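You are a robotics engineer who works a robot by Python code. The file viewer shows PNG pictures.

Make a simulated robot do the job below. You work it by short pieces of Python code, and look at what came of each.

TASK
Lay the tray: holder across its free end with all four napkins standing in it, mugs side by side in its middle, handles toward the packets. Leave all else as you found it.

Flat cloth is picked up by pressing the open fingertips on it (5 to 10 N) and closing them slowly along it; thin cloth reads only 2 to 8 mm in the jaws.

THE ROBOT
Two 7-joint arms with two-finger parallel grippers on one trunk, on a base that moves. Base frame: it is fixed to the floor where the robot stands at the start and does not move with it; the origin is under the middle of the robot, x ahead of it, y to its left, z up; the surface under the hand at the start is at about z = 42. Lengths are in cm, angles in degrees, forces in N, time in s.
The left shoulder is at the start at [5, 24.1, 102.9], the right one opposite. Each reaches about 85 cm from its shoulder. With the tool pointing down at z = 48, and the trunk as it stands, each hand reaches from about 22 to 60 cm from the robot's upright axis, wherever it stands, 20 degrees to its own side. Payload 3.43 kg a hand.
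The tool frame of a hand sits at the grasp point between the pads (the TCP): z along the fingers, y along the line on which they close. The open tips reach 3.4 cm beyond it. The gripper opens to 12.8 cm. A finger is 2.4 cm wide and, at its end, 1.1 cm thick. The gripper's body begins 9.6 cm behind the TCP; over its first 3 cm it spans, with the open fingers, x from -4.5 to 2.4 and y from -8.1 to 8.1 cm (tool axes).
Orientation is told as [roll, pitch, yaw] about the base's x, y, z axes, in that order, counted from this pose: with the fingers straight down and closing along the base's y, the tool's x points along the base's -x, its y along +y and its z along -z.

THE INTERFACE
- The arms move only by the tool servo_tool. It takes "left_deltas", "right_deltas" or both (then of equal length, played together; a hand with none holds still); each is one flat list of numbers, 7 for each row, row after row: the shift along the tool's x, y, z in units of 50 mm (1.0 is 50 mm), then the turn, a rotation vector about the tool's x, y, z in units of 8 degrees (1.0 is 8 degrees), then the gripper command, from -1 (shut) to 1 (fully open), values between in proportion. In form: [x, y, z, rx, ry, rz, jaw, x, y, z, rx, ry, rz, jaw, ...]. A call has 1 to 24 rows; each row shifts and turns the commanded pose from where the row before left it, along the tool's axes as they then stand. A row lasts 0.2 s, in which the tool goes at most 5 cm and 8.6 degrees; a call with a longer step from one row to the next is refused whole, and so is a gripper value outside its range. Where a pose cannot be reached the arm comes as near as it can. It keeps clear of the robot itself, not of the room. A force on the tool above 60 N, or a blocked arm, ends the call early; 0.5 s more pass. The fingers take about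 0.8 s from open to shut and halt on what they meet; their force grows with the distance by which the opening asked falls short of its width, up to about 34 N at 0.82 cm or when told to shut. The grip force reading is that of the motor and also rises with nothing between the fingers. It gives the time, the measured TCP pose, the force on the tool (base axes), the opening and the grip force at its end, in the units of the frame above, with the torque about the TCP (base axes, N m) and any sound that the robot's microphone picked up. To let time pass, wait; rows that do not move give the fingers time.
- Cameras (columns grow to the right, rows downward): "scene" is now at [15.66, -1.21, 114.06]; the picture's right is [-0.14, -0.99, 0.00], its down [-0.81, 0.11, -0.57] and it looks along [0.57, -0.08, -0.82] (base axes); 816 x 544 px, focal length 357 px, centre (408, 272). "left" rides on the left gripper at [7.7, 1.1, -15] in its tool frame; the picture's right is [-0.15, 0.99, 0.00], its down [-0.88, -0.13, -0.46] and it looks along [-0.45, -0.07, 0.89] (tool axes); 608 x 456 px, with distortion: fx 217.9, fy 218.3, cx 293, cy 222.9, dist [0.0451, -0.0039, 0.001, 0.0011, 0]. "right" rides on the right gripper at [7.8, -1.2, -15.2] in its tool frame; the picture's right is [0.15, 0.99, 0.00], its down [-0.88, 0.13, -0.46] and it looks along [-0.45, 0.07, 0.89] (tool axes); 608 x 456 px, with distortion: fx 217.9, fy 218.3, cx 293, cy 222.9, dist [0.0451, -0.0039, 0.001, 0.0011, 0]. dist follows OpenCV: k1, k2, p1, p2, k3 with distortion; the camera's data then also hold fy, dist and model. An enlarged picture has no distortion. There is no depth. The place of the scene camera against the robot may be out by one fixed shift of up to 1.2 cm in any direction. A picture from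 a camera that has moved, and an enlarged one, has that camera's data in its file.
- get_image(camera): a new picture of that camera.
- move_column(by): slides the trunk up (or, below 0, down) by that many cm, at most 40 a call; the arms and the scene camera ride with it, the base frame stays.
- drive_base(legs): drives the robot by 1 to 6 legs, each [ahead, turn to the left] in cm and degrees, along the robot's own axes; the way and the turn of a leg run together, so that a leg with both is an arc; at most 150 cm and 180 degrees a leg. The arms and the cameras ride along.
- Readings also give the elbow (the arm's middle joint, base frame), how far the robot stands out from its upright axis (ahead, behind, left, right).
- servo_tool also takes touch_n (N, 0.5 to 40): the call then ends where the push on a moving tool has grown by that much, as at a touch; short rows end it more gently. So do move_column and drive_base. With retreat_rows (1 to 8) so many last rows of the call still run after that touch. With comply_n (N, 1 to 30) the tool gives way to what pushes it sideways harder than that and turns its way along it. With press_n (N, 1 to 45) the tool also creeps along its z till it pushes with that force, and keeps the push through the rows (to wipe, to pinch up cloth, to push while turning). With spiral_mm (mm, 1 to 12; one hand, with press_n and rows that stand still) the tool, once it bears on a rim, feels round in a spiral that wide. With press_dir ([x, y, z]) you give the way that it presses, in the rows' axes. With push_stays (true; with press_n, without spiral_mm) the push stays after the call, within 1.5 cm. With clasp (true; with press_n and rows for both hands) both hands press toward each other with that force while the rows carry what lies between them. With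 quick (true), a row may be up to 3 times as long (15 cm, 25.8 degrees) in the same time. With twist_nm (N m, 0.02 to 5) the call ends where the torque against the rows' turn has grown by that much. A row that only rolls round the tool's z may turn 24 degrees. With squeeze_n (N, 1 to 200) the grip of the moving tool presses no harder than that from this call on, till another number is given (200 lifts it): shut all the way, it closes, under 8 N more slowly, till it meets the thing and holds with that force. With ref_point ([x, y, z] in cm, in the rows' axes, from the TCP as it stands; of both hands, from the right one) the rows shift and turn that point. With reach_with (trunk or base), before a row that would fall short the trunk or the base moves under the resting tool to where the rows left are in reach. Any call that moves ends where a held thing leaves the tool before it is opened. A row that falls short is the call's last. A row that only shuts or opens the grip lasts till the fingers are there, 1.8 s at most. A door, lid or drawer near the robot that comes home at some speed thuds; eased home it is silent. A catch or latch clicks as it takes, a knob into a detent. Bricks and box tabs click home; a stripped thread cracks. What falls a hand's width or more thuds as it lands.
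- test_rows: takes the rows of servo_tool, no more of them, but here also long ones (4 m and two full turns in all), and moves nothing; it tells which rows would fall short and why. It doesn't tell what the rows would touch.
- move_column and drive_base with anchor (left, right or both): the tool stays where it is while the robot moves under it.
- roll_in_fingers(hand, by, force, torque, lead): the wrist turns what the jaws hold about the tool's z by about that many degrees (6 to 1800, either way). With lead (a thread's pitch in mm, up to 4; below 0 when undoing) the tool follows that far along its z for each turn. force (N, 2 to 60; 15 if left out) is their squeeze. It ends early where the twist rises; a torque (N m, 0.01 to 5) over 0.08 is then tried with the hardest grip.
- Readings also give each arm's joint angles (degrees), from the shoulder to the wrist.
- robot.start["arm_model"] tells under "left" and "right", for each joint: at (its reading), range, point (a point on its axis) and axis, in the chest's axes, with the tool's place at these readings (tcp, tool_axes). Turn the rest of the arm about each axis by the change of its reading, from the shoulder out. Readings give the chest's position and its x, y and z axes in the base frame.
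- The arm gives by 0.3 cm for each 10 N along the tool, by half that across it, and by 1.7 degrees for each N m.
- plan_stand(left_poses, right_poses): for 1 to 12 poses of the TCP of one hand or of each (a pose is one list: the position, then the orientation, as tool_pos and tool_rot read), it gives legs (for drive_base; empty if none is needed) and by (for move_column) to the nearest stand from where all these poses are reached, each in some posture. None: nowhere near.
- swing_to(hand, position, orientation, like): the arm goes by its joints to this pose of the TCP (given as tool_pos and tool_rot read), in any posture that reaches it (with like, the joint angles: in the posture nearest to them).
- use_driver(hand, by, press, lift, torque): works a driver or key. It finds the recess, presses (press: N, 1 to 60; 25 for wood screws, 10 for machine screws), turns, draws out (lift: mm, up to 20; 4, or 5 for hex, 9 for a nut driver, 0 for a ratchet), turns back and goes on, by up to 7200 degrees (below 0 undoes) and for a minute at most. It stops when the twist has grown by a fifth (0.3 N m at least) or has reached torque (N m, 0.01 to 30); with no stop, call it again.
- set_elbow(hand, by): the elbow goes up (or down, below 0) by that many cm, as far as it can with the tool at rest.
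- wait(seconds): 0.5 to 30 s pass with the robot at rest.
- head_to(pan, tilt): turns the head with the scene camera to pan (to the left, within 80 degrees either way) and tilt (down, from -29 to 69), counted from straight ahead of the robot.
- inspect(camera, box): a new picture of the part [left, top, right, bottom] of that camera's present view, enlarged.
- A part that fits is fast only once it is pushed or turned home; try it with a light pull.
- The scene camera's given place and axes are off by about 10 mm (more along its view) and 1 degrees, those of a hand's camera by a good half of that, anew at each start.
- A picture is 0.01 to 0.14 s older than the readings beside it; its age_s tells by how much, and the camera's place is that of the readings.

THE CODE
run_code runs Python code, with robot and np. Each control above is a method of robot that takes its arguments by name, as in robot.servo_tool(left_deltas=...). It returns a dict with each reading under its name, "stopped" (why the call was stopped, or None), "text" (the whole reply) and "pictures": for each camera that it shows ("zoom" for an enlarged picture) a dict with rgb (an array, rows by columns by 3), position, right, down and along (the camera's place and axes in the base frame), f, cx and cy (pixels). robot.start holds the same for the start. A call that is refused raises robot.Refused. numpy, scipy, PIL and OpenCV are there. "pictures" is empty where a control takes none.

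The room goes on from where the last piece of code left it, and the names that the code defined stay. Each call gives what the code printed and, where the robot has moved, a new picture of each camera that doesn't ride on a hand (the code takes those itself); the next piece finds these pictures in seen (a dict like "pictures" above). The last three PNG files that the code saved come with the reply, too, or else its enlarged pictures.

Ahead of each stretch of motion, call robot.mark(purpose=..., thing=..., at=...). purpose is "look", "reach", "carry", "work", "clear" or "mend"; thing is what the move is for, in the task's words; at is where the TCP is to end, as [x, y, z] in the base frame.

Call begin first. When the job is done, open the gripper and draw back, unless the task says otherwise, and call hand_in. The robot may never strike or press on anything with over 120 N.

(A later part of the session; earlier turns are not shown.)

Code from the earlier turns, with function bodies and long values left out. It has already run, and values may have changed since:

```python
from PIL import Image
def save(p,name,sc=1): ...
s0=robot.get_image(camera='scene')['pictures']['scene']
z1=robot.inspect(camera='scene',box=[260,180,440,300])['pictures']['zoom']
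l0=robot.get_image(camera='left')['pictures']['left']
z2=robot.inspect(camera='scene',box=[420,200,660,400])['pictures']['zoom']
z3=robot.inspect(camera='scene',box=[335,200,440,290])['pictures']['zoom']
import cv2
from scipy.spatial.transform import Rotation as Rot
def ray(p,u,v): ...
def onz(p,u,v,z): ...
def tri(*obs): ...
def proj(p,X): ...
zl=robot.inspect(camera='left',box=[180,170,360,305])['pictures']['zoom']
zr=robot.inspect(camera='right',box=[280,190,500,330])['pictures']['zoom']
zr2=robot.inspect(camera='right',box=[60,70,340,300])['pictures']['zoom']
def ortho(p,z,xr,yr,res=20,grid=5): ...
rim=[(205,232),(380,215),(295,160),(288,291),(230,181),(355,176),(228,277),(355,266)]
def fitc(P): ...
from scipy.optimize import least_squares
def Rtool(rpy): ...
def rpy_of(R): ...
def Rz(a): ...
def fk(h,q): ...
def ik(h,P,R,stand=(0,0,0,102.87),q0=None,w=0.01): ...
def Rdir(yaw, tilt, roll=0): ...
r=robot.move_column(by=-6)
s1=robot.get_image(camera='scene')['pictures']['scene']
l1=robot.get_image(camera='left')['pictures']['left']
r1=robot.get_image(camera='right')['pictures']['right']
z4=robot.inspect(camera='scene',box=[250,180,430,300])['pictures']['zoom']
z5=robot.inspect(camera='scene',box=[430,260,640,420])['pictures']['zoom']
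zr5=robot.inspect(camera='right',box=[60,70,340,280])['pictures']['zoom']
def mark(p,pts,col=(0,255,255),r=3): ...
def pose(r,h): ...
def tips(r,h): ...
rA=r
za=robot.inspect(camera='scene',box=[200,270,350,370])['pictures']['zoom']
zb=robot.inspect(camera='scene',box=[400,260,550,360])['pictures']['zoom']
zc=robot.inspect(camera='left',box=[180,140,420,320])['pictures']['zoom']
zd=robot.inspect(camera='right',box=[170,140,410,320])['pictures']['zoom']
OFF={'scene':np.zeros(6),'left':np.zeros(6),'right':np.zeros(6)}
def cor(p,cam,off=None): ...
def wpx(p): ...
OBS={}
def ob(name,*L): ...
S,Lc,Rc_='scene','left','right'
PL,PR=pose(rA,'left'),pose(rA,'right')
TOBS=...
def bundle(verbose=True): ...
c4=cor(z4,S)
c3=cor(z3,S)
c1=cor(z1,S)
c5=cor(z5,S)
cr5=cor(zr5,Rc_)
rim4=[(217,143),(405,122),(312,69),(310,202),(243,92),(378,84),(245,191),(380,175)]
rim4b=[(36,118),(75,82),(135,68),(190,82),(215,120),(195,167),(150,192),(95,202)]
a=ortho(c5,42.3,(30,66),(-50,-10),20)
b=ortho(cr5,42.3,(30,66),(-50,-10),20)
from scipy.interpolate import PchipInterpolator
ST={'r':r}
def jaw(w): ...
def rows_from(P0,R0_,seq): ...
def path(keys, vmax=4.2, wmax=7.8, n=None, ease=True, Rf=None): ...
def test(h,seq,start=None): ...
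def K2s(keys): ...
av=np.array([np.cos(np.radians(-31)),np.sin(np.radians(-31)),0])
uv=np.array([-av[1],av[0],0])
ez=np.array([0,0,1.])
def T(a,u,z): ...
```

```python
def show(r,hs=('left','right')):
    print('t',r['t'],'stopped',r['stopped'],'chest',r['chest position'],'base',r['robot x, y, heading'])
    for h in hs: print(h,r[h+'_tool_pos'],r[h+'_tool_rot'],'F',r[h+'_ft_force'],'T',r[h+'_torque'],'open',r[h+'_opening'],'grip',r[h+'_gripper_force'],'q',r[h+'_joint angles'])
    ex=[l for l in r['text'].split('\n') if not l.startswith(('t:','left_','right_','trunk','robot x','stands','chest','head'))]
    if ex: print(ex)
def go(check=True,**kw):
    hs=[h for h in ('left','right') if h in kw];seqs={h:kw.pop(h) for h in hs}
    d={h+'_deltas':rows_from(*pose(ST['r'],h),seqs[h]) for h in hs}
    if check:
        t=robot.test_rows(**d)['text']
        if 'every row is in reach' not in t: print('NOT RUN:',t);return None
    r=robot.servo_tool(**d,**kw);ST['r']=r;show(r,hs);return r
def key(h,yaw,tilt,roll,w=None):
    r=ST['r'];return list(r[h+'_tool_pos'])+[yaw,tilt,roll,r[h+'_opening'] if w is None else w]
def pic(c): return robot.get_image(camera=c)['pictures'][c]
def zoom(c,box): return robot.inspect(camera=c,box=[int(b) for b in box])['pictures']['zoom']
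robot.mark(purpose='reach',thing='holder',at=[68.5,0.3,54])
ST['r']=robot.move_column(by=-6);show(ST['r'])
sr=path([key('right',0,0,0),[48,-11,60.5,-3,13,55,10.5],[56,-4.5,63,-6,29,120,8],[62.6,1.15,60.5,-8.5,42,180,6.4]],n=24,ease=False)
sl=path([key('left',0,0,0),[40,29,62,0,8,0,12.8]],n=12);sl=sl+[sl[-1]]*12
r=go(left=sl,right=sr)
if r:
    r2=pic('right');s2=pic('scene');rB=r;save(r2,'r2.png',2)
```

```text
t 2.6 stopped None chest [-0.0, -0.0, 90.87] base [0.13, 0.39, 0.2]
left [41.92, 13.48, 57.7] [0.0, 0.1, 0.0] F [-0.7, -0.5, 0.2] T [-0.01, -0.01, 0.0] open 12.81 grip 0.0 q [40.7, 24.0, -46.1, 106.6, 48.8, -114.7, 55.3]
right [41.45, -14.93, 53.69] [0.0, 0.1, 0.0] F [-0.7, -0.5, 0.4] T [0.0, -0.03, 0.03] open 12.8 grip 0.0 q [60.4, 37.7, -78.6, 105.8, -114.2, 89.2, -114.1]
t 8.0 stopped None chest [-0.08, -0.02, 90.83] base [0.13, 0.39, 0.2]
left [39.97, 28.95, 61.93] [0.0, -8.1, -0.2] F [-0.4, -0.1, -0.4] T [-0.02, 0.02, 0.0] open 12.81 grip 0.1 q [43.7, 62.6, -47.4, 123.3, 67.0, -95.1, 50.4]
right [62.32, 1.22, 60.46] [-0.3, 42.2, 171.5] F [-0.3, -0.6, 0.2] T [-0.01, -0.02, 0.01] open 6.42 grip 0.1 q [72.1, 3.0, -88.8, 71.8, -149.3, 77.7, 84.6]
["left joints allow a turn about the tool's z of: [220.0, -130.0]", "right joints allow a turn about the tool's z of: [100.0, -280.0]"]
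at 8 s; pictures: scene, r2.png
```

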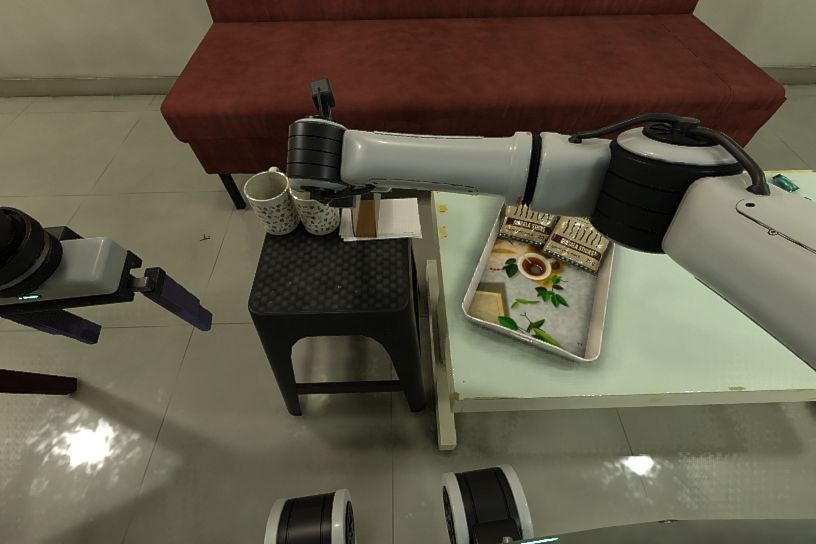

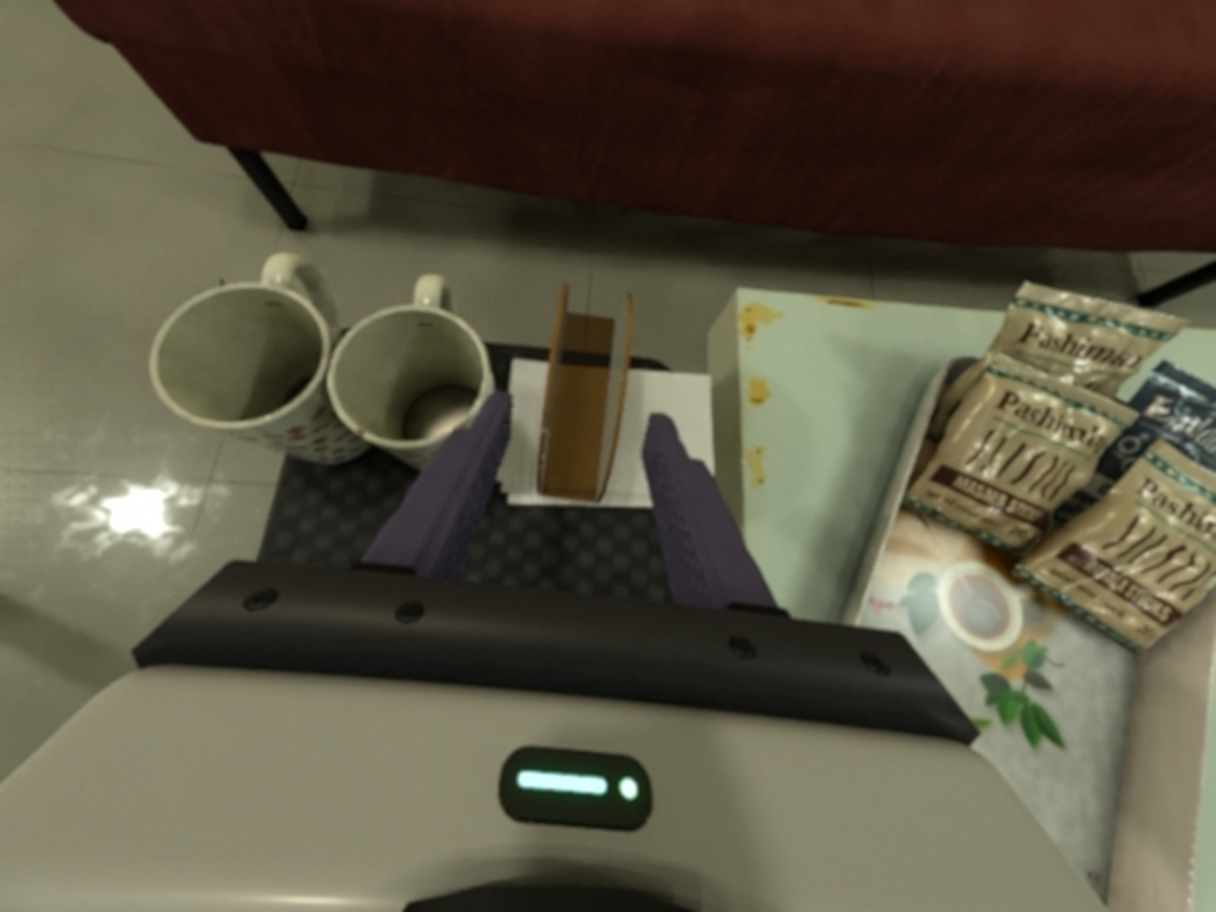

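```python
def draw(p,lines,col=(0,255,255),im=None,sc=1):
    if im is None:
        im=p['rgb'].astype(np.uint8).copy()
        if sc!=1: im=cv2.resize(im,None,fx=sc,fy=sc,interpolation=cv2.INTER_CUBIC)
    for L in lines:
        q=(proj(p,np.array(L))*sc-0.5)
        cv2.polylines(im,[np.round(q*16).astype(np.int32)],False,col,1,cv2.LINE_AA,4)
    return im
def circ(c,r,z): t=np.linspace(0,2*np.pi,50);return np.c_[c[0]+r*np.cos(t),c[1]+r*np.sin(t),np.full(50,z)]
def holder_lines(c,yaw,z0,L=15.3,W=4.6,H=8.9):
    R=Rz(yaw);t=np.linspace(0,np.pi,30);out=[]
    for s in (1,-1): out.append((R@np.c_[L/2*np.cos(t),np.full(30,s*W/2),H*np.sin(t)].T).T+[c[0],c[1],z0])
    out.append((R@np.array([[L/2,W/2,0],[L/2,-W/2,0],[-L/2,-W/2,0],[-L/2,W/2,0],[L/2,W/2,0]]).T).T+[c[0],c[1],z0])
    return out
zr6=zoom('right',[190,120,390,270]);zr7=zoom('right',[60,110,280,275]);zs6=zoom('scene',[320,170,450,260]);zs7=zoom('scene',[450,190,640,370])
zr8=zoom('right',[400,130,608,400])
M=holder_lines((70.45,-0.03),-8.5,46.1)+[circ((69.3,9.95),4.2,55),circ((70.47,18.37),4.2,55)]
Image.fromarray(np.vstack([draw(cor(zr6,Rc_),M,sc=2),draw(cor(zr7,Rc_),M,sc=2)])).save('a.png')
save(zs6,'b.png');save(zr6,'c.png',2)
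```

```text
at 8 s; pictures: a.png, b.png, c.png
```

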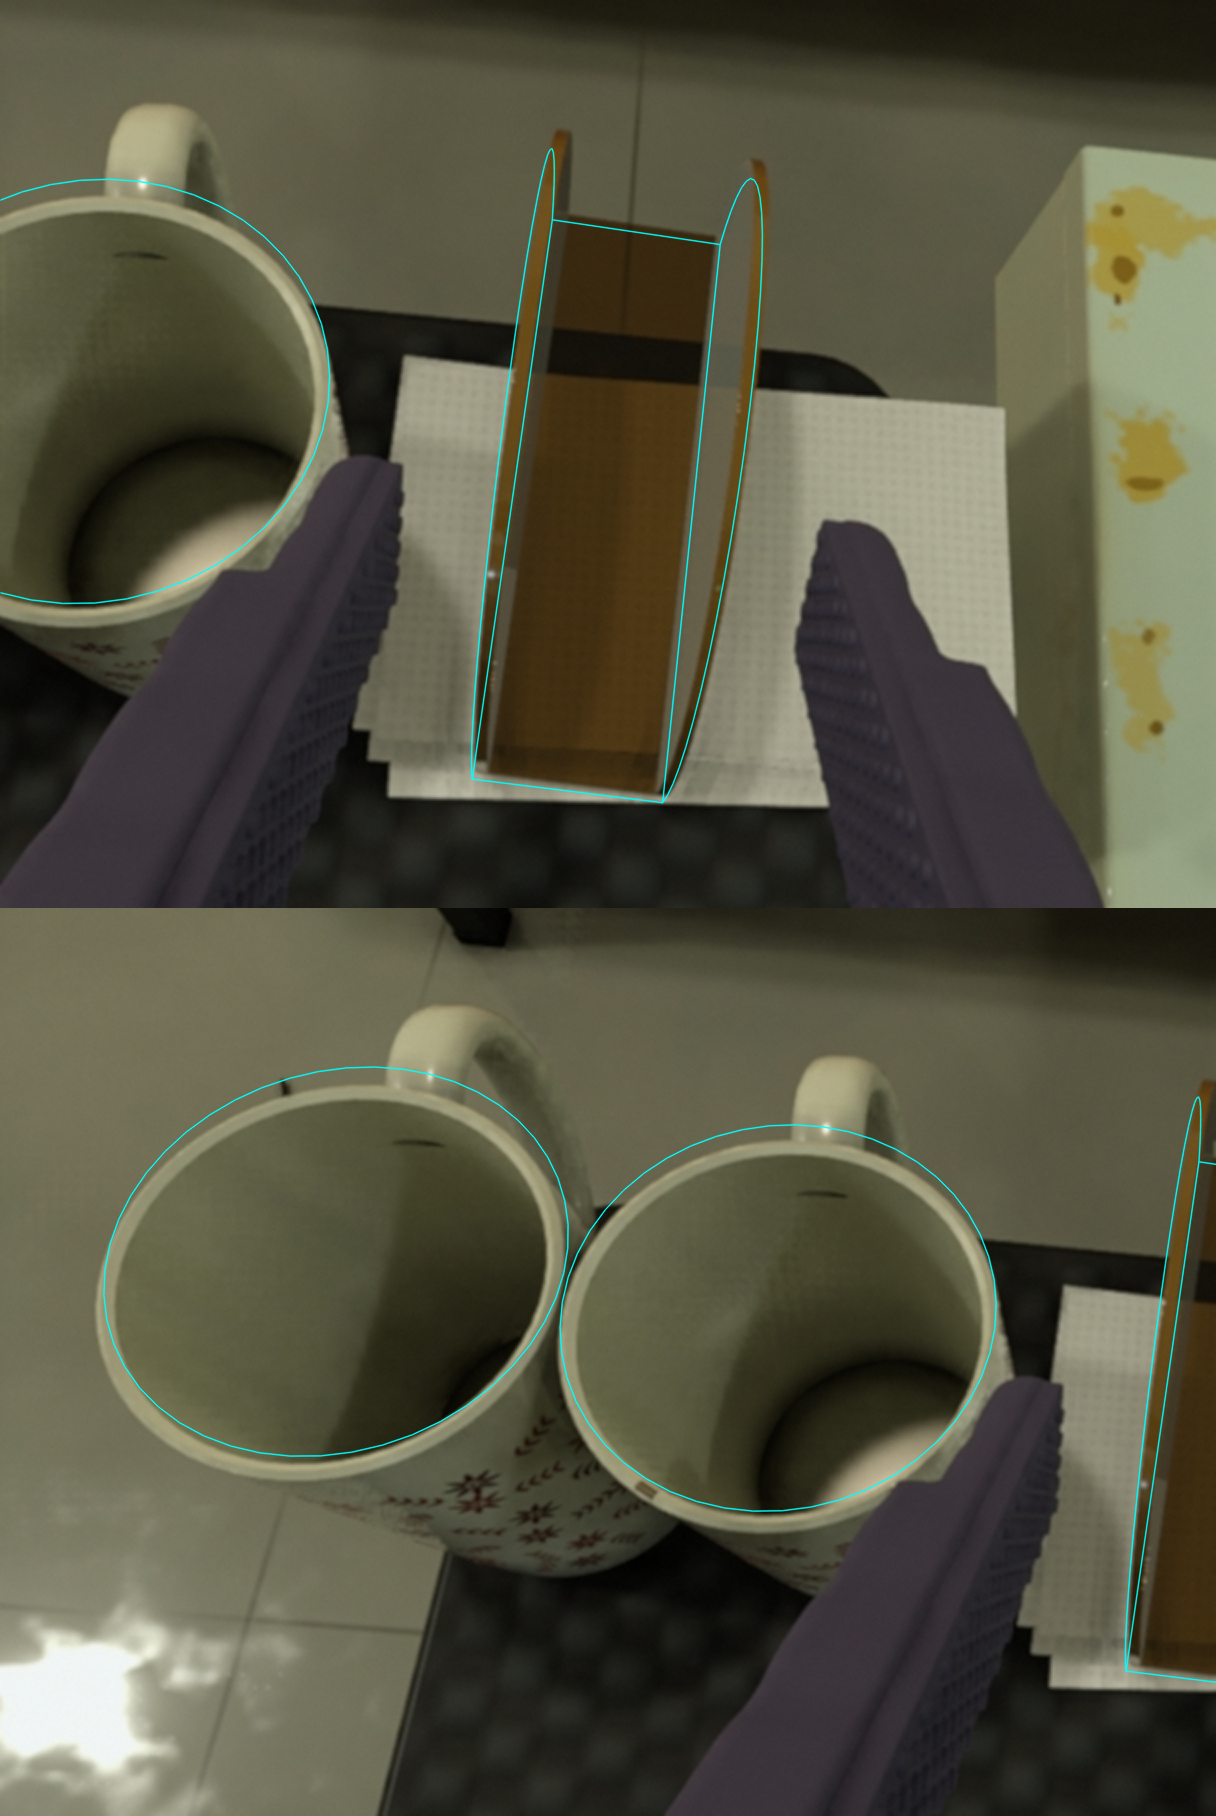

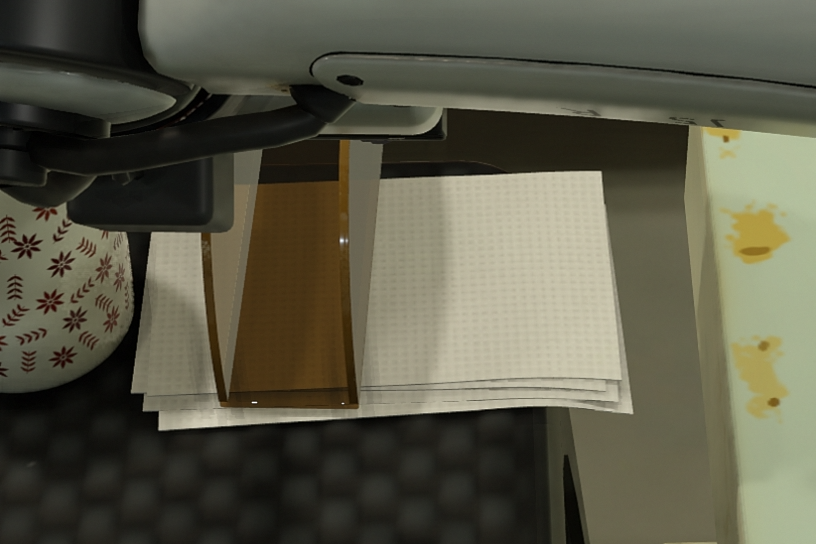

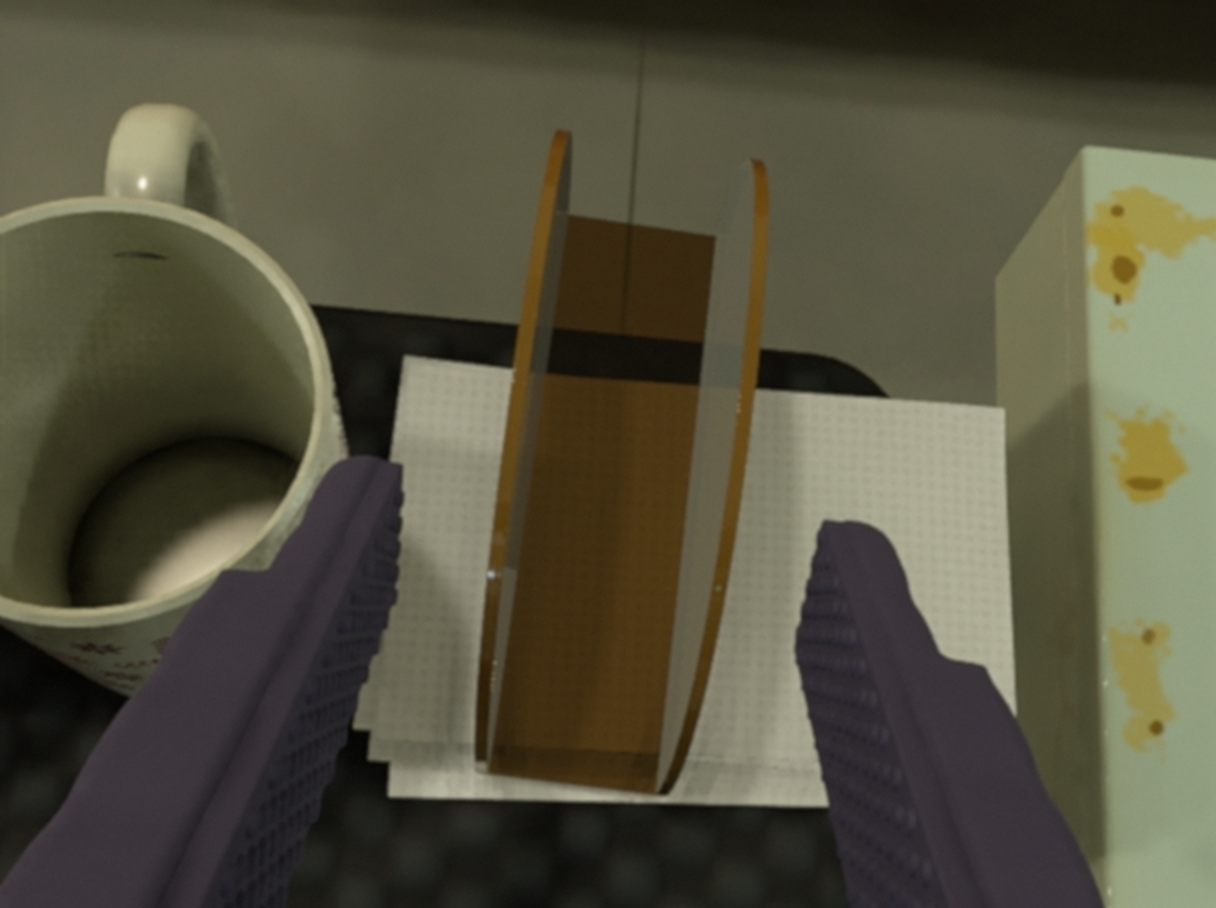

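```python
ob('st1',(S,zs6,764,345),(Rc_,zr6,574,318))
ob('st2',(S,zs6,774,402),(Rc_,zr6,578,364))
ob('st3',(S,zs6,755,251),(Rc_,zr6,572.5,242))
ob('nL1',(S,zs6,159,431),(Rc_,zr6,193.7,398.5))
ob('nL2',(S,zs6,143,411),(Rc_,zr6,184,380.5))
ob('nFL',(S,z3,187,222),(S,z4,441,180),(Rc_,zr6,202,177.5))
ob('nFR',(S,z3,580,211),(S,z4,755,172),(S,zs6,601,171),(Rc_,zr6,502.5,204))
ob('hFL',(S,z3,286,133),(S,z4,521,112),(Rc_,zr6,284.5,107.5))
ob('chip',(S,z1,243,282),(S,z4,256,191),(Rc_,zr7,323,(1490-908)/2))
ob('crack1',(S,z1,302,187),(S,z4,321,97),(Rc_,zr6,70,127.5))
ob('crack2',(S,z1,131,187),(S,z4,139,97),(Rc_,zr7,209,(1143-908)/2))
ob('berry',(Rc_,r2,435,302));ob('leaf1',(Rc_,r2,531,373))
PT=bundle()
c=cor(zr6,Rc_);print(onz(c,284.5,107.5,46.5),onz(c,357,118,46.5),onz(c,245,386,46.5),onz(c,328,396,46.5))
```

```text
scene [ 0.13  0.69  0.89  0.18 -0.27 -0.35]
left [ 0.47  0.2  -1.7   0.31 -0.    0.38]
right [ 0.36 -0.39 -0.97  0.5  -0.42  0.17]
g [  1.16   0.12   3.46   2.39   2.94 -10.53   5.35]
fork [ 43.69 -26.86  42.18]
e3 [ 36.96 -34.64  42.28]
frame [ 48.73 -23.6   42.81]
berry [ 54.75 -23.31  42.16]
leaf1 [ 44.51 -35.59  41.98]
leaf2 [ 43.91 -21.67  42.56]
dot [ 33.24 -13.01  41.88]
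nR [ 62.1  -10.35  45.22]
nL1 [62.85  5.44 45.86]
nL2 [63.74  5.92 45.86]
nL3 [64.37  6.28 46.12]
hNR [62.6  -1.22 46.3 ]
hNL [63.19  3.27 46.43]
tile [ 7.446e+01  5.791e+01 -1.000e-02]
st1 [ 67.62 -16.2   41.72]
st2 [ 64.88 -16.05  41.7 ]
st3 [ 72.35 -16.77  41.75]
nFL [74.35  5.11 46.06]
nFR [ 72.88 -10.87  46.02]
hFL [78.22  0.75 46.57]
chip [65.3  11.93 55.82]
crack1 [72.29  9.53 54.36]
crack2 [73.43 17.84 54.28]
[('frame', 'right', array([-0.4, -2.7]))] rms 0.3782422859633178
[78.26633783  0.72741938 46.5       ] [77.69311581 -3.16528428 46.5       ] [63.31672864  2.9927493  46.5       ] [62.74155915 -0.93978566 46.5       ]
at 8 s; pictures: none, as the robot has not moved
```

```python
robot.mark(purpose='reach',thing='holder',at=[68.25,0.24,53.8])
sr=path([key('right',-8.5,42,180),[68.25,0.24,53.8,-8.5,42,180,6.2]],n=5)
r=go(right=sr)
zr9=zoom('right',[190,120,390,300]);save(zr9,'a.png',2)
P,R=pose(r,'right')
if r['stopped'] is None and np.linalg.norm(r['right_ft_force'])<2.5:
    r=go(right=[(P,R,-1)],squeeze_n=14,check=False)
    save(zoom('right',[190,120,390,300]),'b.png',2)
```

```text
t 9.6 stopped None chest [-0.08, -0.01, 90.84] base [0.13, 0.39, 0.2]
right [68.28, 0.1, 53.76] [0.2, 41.9, 171.5] F [0.7, -0.6, -0.6] T [0.03, -0.01, -0.03] open 6.2 grip 0.2 q [69.3, -5.7, -93.7, 44.0, -146.5, 59.1, 78.5]
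["right joints allow a turn about the tool's z of: [100.0, -260.0]"]
t 11.0 stopped None chest [-0.08, -0.02, 90.84] base [0.13, 0.39, 0.2]
right [68.28, 0.12, 53.77] [0.1, 41.9, 171.5] F [0.5, -0.7, 0.9] T [0.02, 0.03, 0.04] open 4.58 grip 12.3 q [69.3, -5.7, -93.6, 44.0, -146.4, 59.1, 78.5]
["right joints allow a turn about the tool's z of: [100.0, -260.0]"]
at 11 s; pictures: scene, a.png, b.png
```

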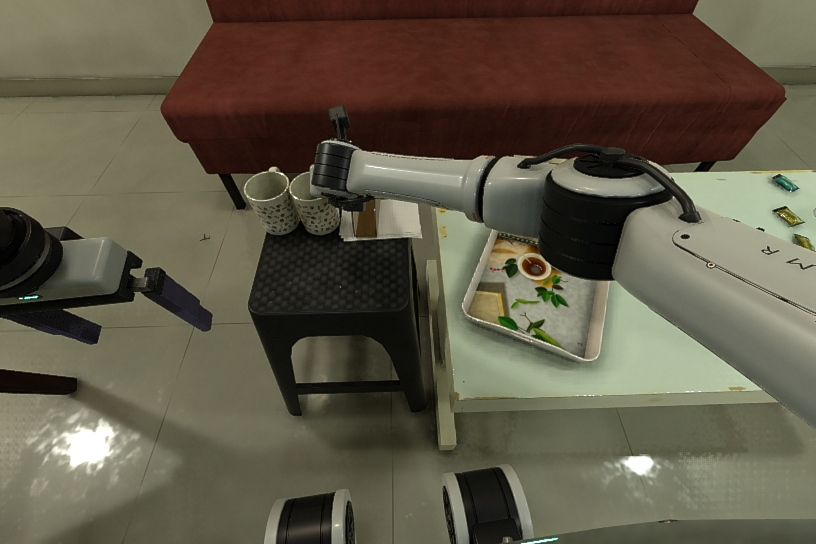

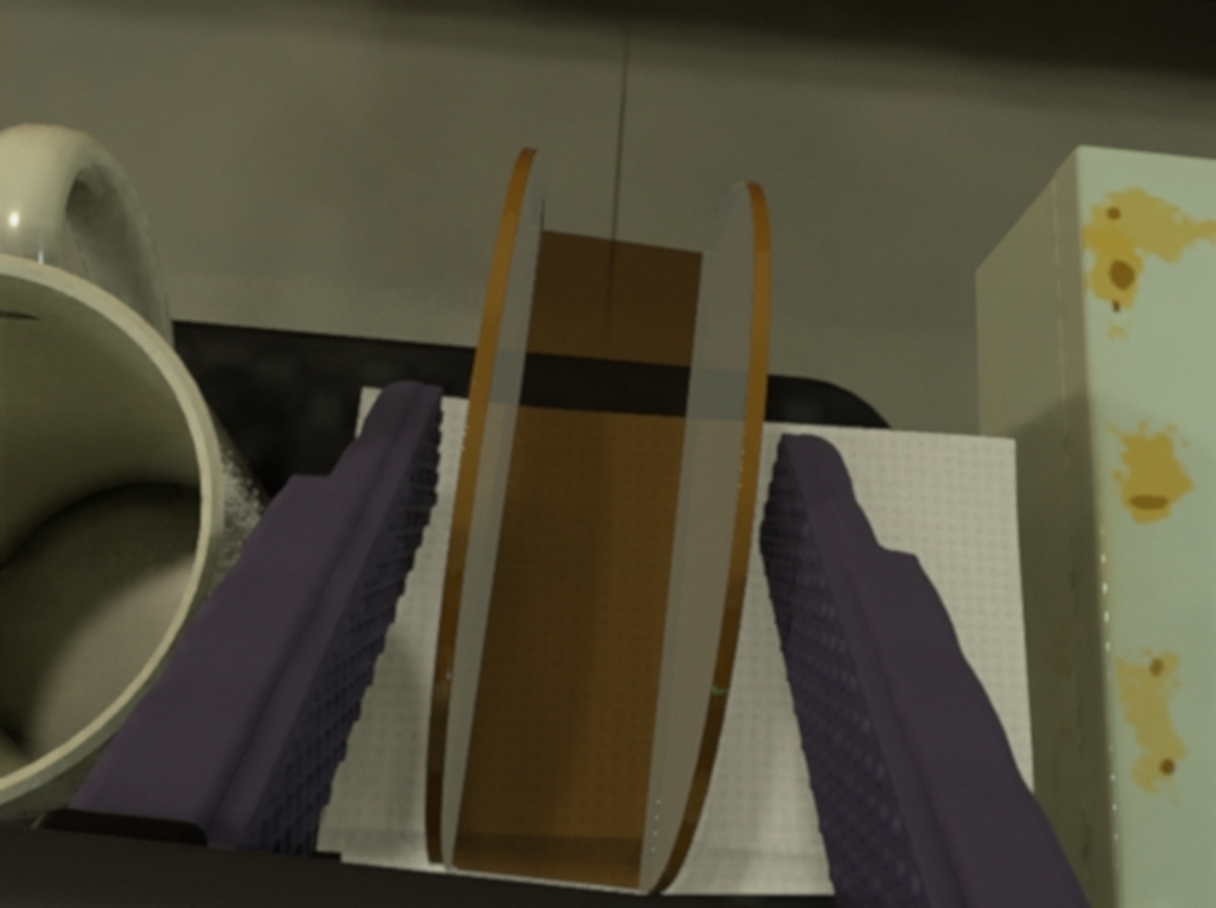

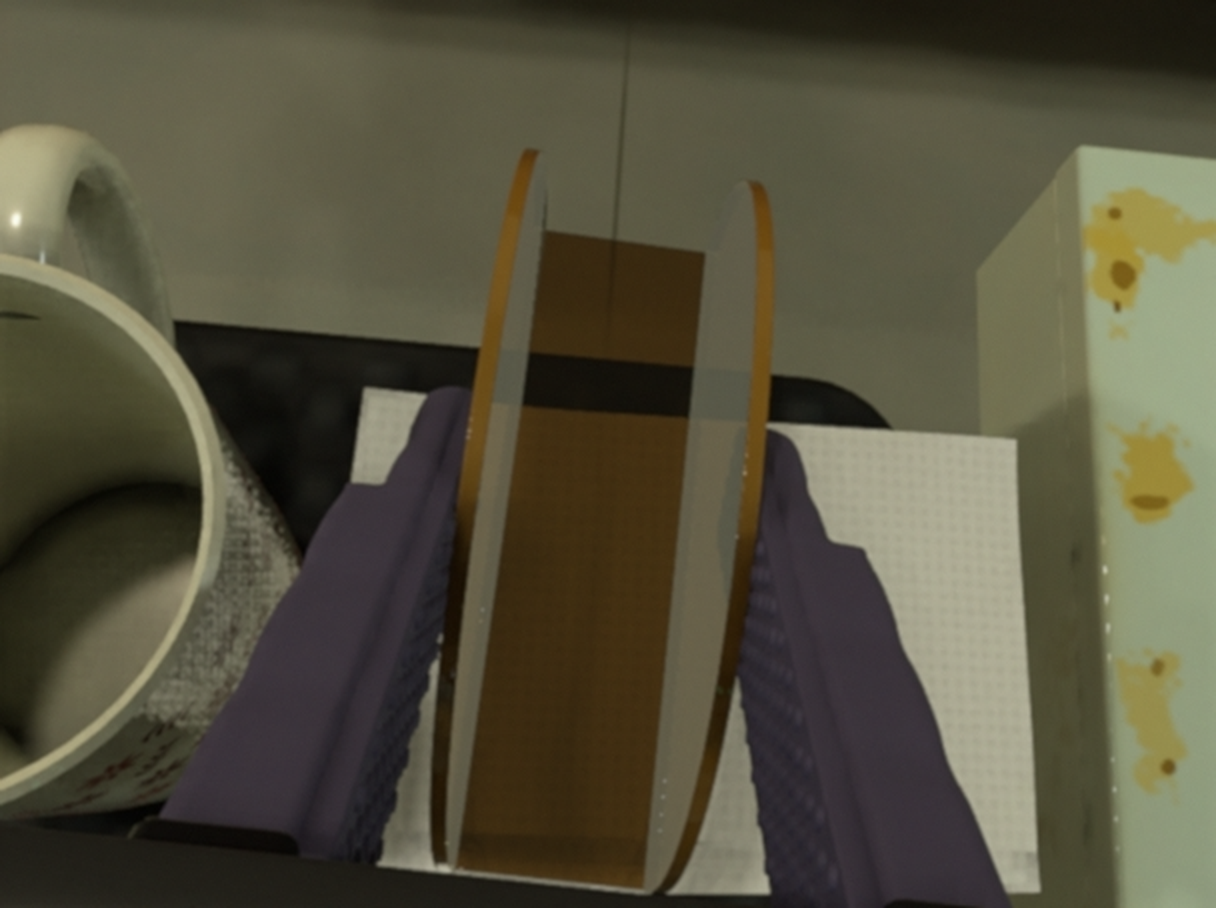

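```python
H1=T(50.5,-3.37,50.0)
robot.mark(purpose='carry',thing='holder',at=[round(float(x),1) for x in H1])
keys=[key('right',-8.5,42,180,0),[67.8,-0.2,57,-8.5,42,180,0],[63,-5.5,59.5,2,42,180,0],[52,-17,59.5,30,42,180,0],[43,-27,57,55,42,180,0],[H1[0],H1[1],53.3,59,42,180,0]]
sr=path(keys,vmax=3.6,wmax=6);print(len(sr))
print(test('right',sr+[(H1,Rdir(59,42,180),-1)]))
r=go(right=sr)
if r:
    r3=pic('right');s3=pic('scene');rC=r;save(r3,'a.png',2)
```

```text
15
every row is in reach
t 14.5 stopped None chest [-0.08, -0.02, 90.86] base [0.13, 0.39, 0.2]
right [41.6, -28.98, 53.45] [0.0, 41.7, -121.1] F [0.8, 0.4, -0.6] T [-0.04, 0.0, 0.0] open 4.57 grip 12.5 q [76.9, 79.8, -114.1, 108.0, -60.4, 23.6, -62.3]
["right joints allow a turn about the tool's z of: [250.0, -110.0]"]
at 14 s; pictures: scene, a.png
```

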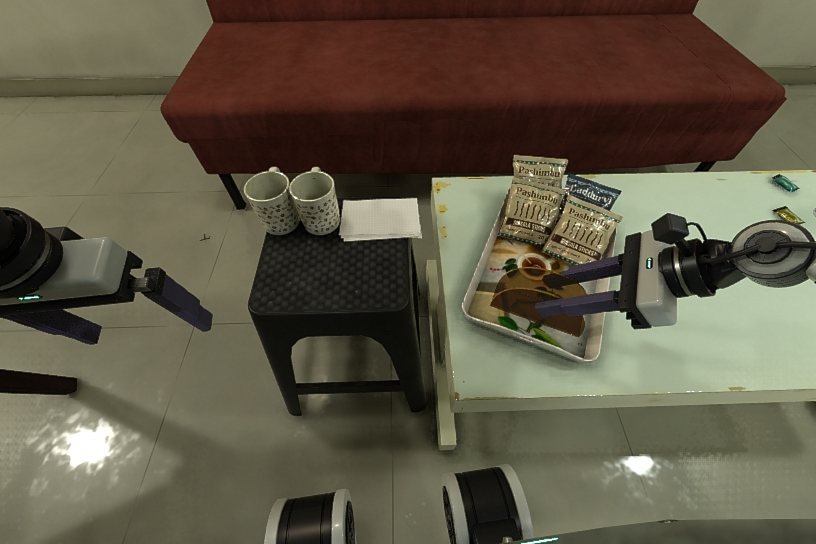

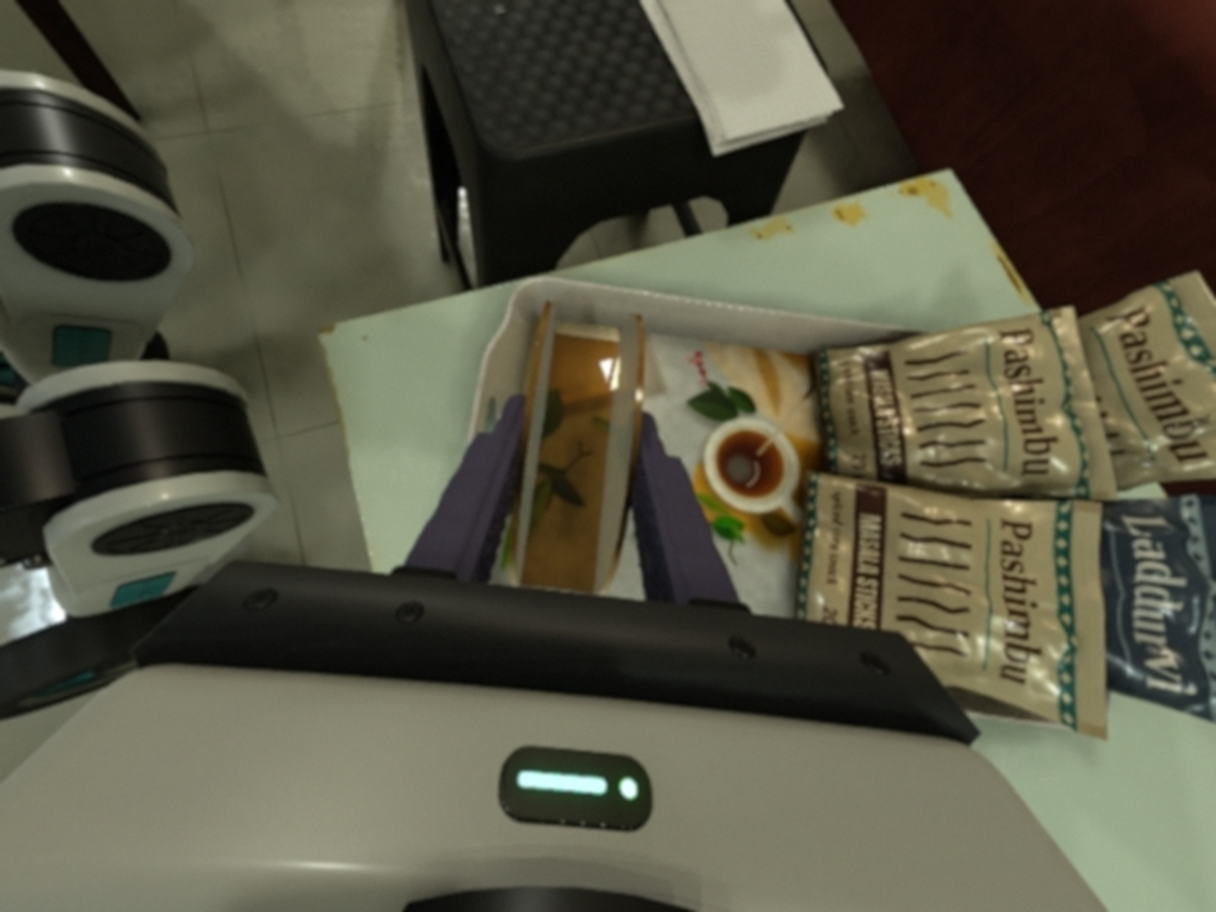

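```python
zr10=zoom('right',[200,115,400,310]);zr11=zoom('right',[290,0,450,110]);zs8=zoom('scene',[440,140,680,380]);zs9=zoom('scene',[330,185,440,255])
FL=[[T(78,9.36,42.3),T(46.9,9.36,42.3),T(46.9,-11.6,42.3),T(78,-11.6,42.3),T(78,9.36,42.3)]]
hc=T(50.5,-1.12,0)
im=draw(cor(zr10,Rc_),FL+holder_lines(hc,59,42.3)[2:],sc=2);im=draw(cor(zr10,Rc_),holder_lines(hc,59,45.75)[2:],col=(255,0,255),im=im,sc=2)
Image.fromarray(im).save('a.png')
Image.fromarray(draw(cor(zs8,S),FL+holder_lines(hc,59,42.3)[2:],sc=2)).save('b.png')
Image.fromarray(np.vstack([cv2.resize(zr11['rgb'].astype(np.uint8),(1216,912),interpolation=cv2.INTER_CUBIC),cv2.resize(zs9['rgb'].astype(np.uint8),(1216,811),interpolation=cv2.INTER_CUBIC)])).save('c.png')
```

```text
at 14 s; pictures: a.png, b.png, c.png
```

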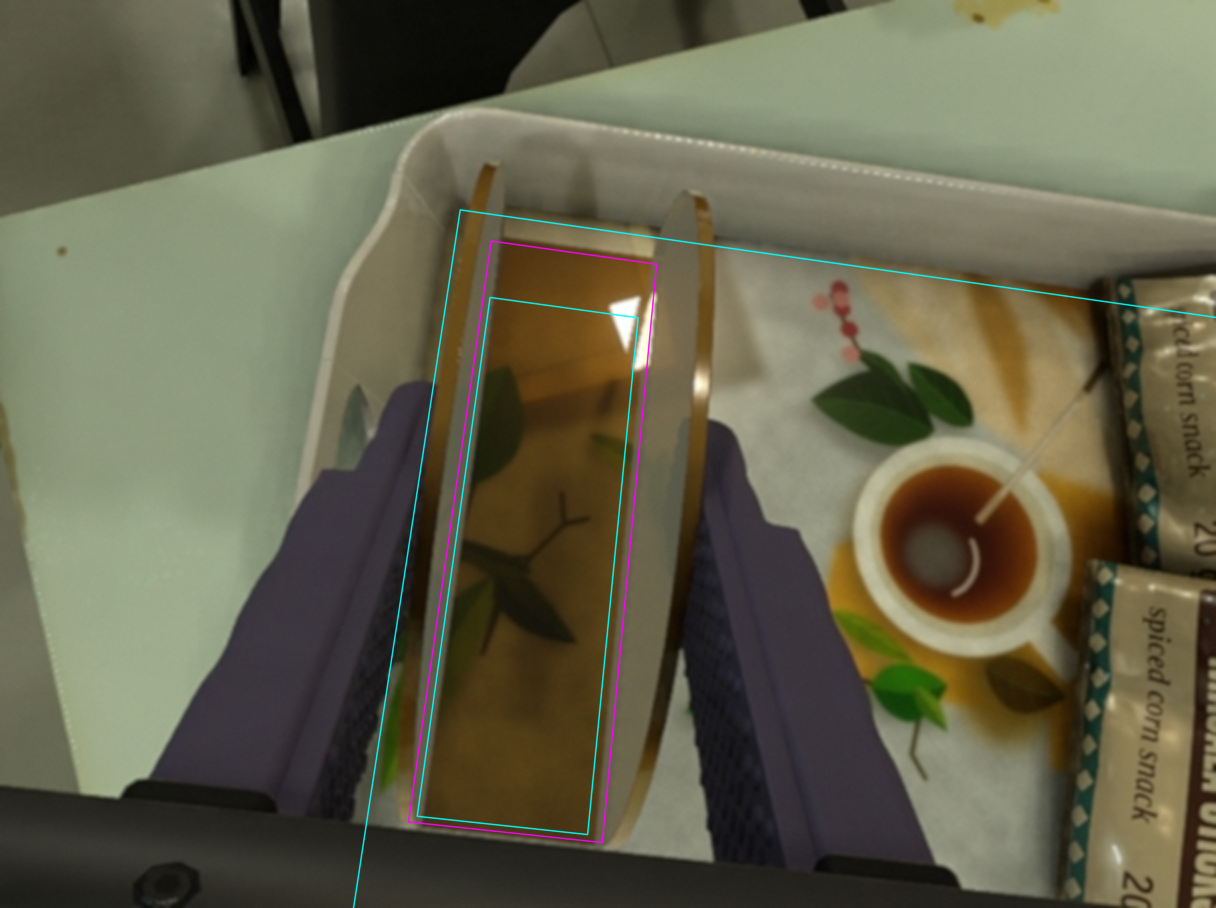

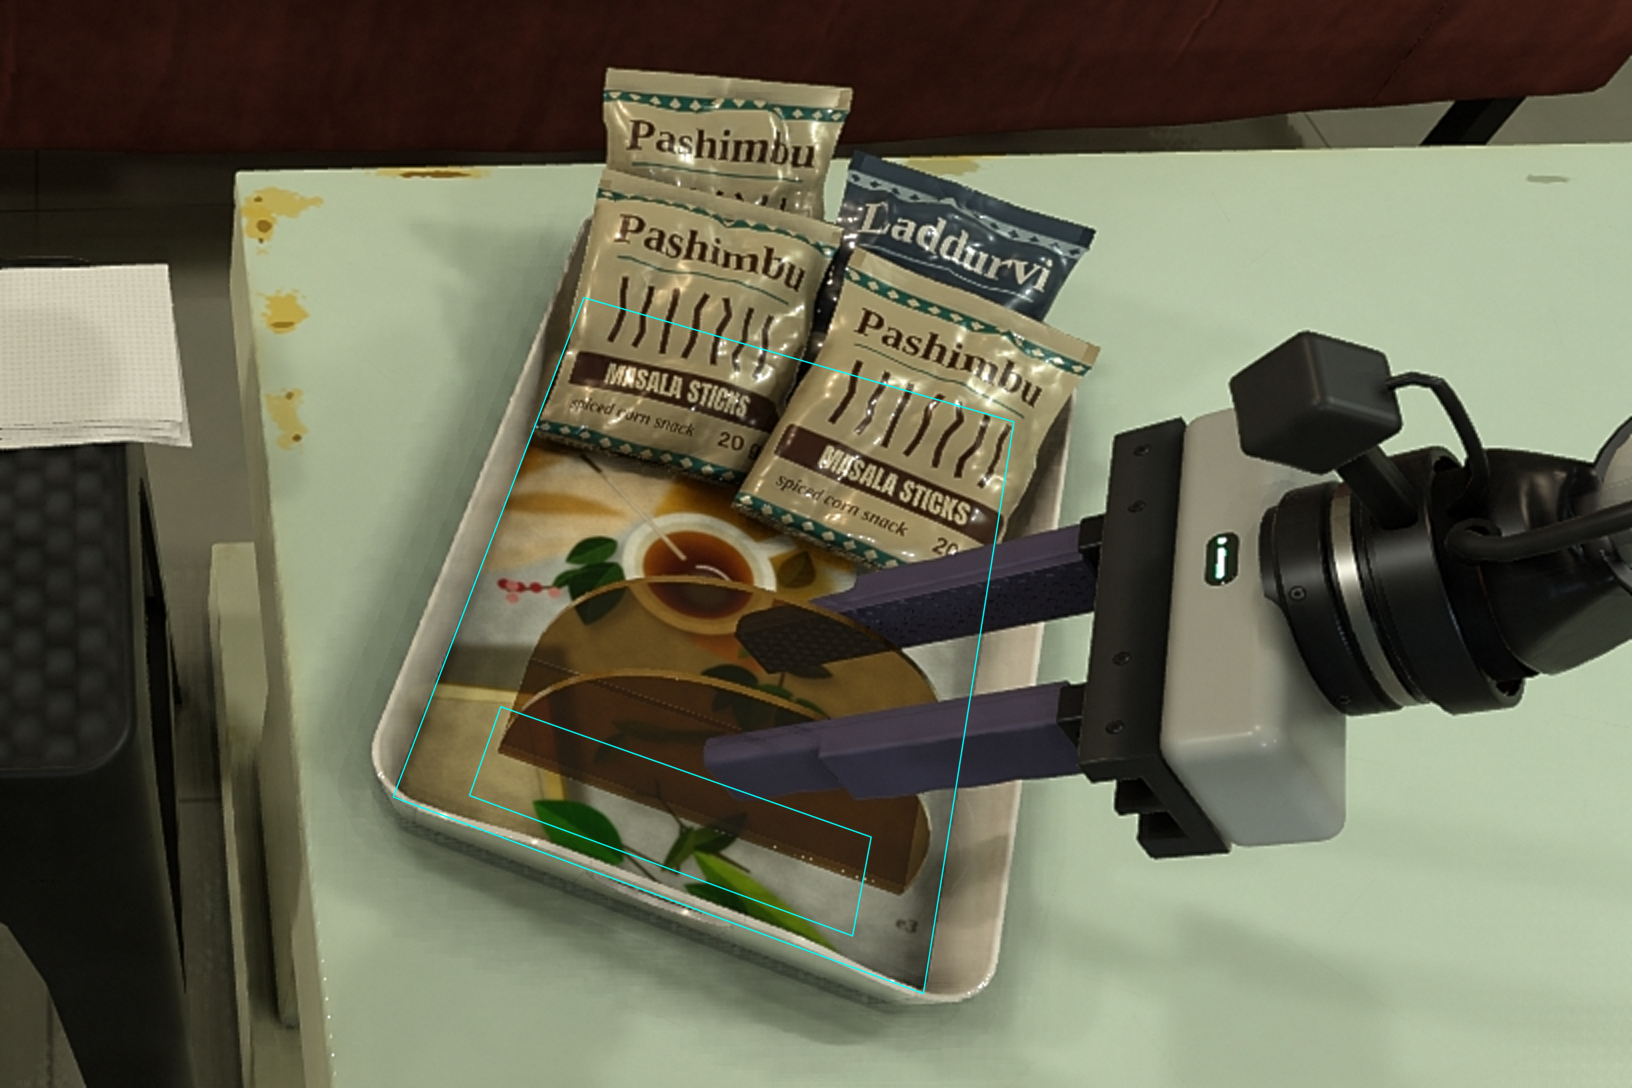

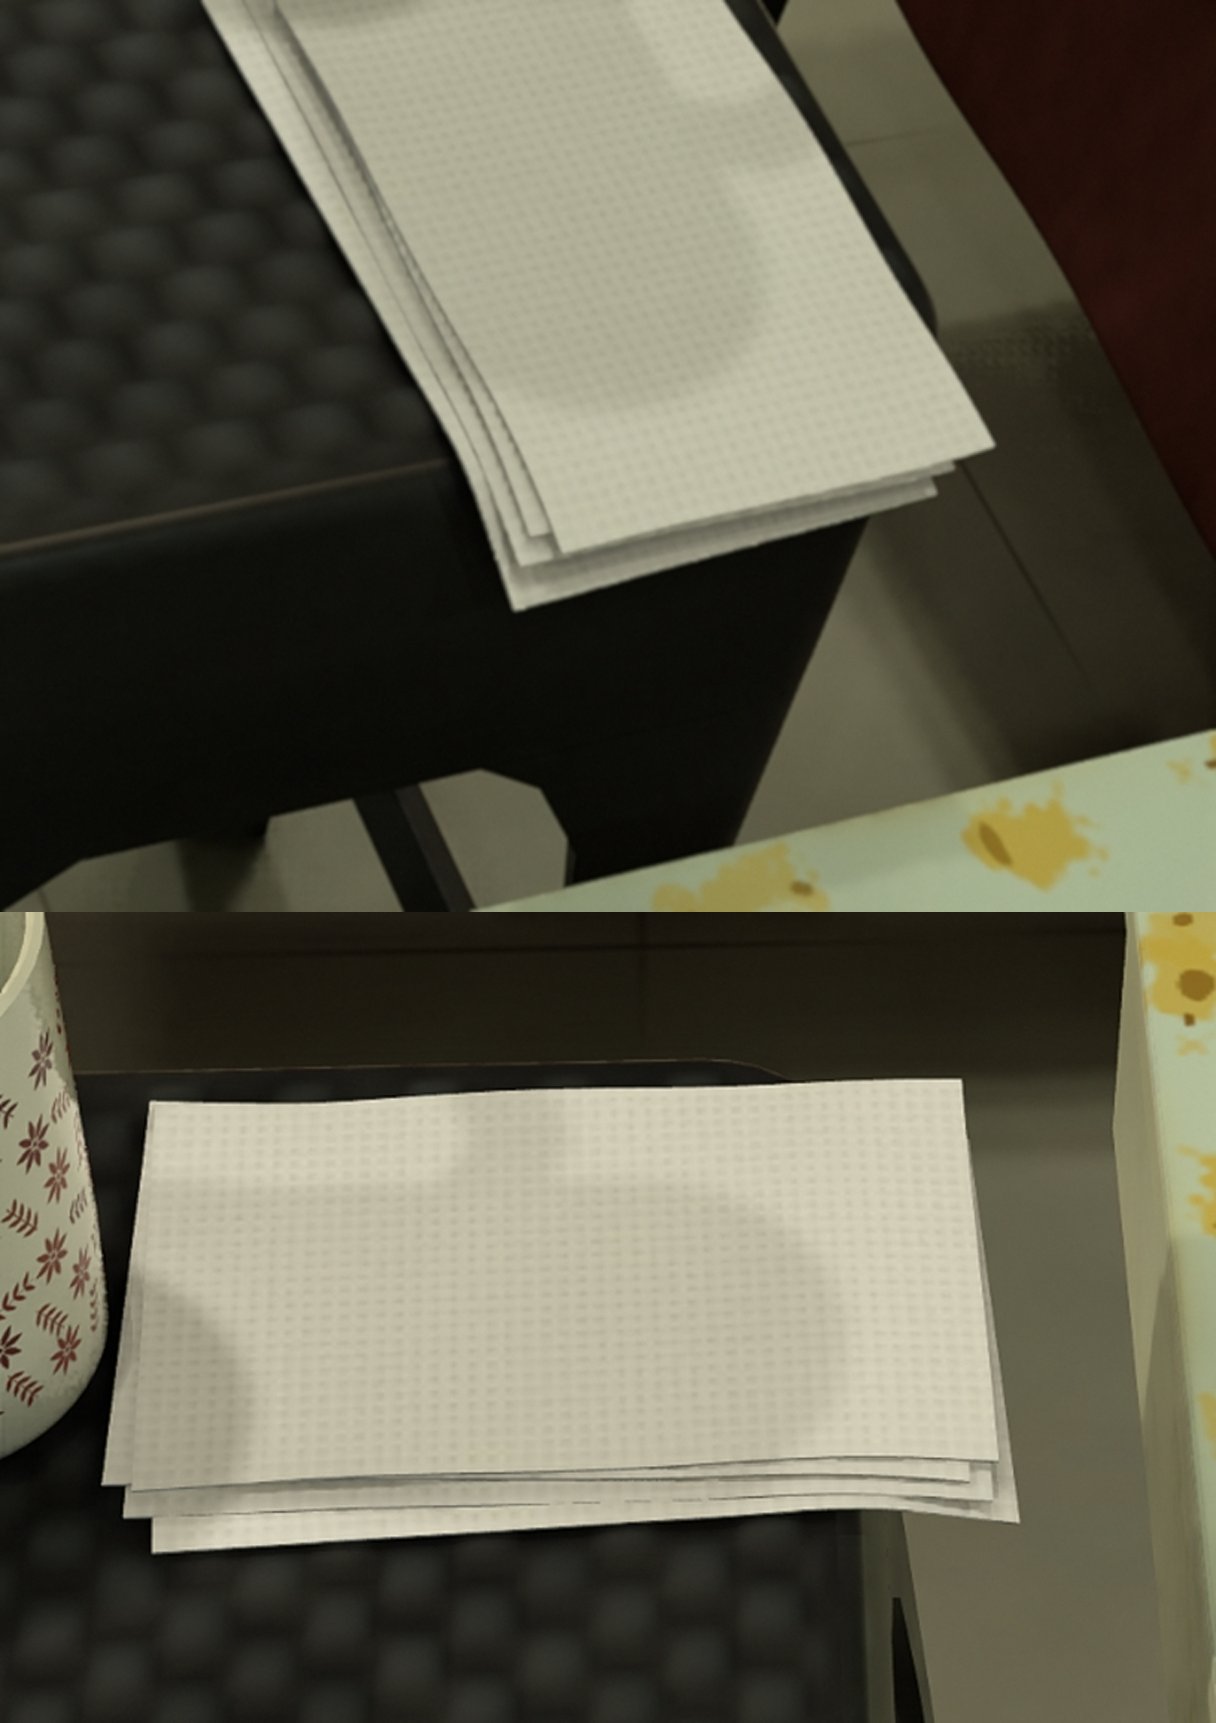

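```python
robot.mark(purpose='carry',thing='holder',at=[round(float(x),1) for x in H1])
Rh=Rdir(59,42,180)
r=go(right=[(np.array([H1[0],H1[1],z]),Rh,-1) for z in (52.3,51.3,50.7,50.3,50.0,49.7,49.4)],touch_n=2.5)
save(zoom('scene',[440,230,680,390]),'a.png')
```

```text
t 17.0 stopped stopped in row 7 (right hand): the force on the tool changed by as much as was asked; the commanded pose now lies on the row's line, as far along as the tool got chest [-0.08, -0.02, 90.85] base [0.13, 0.39, 0.2]
right [41.78, -28.77, 49.8] [0.2, 42.1, -120.9] F [0.1, 0.2, 1.2] T [-0.01, -0.02, 0.01] open 4.57 grip 12.5 q [68.7, 75.7, -111.5, 102.8, -52.0, 19.4, -72.8]
["right joints allow a turn about the tool's z of: [280.0, -110.0]", "stopped in row 7 (right hand): the force on the tool changed by as much as was asked; the commanded pose now lies on the row's line, as far along as the tool got"]
at 17 s; pictures: scene, a.png
```

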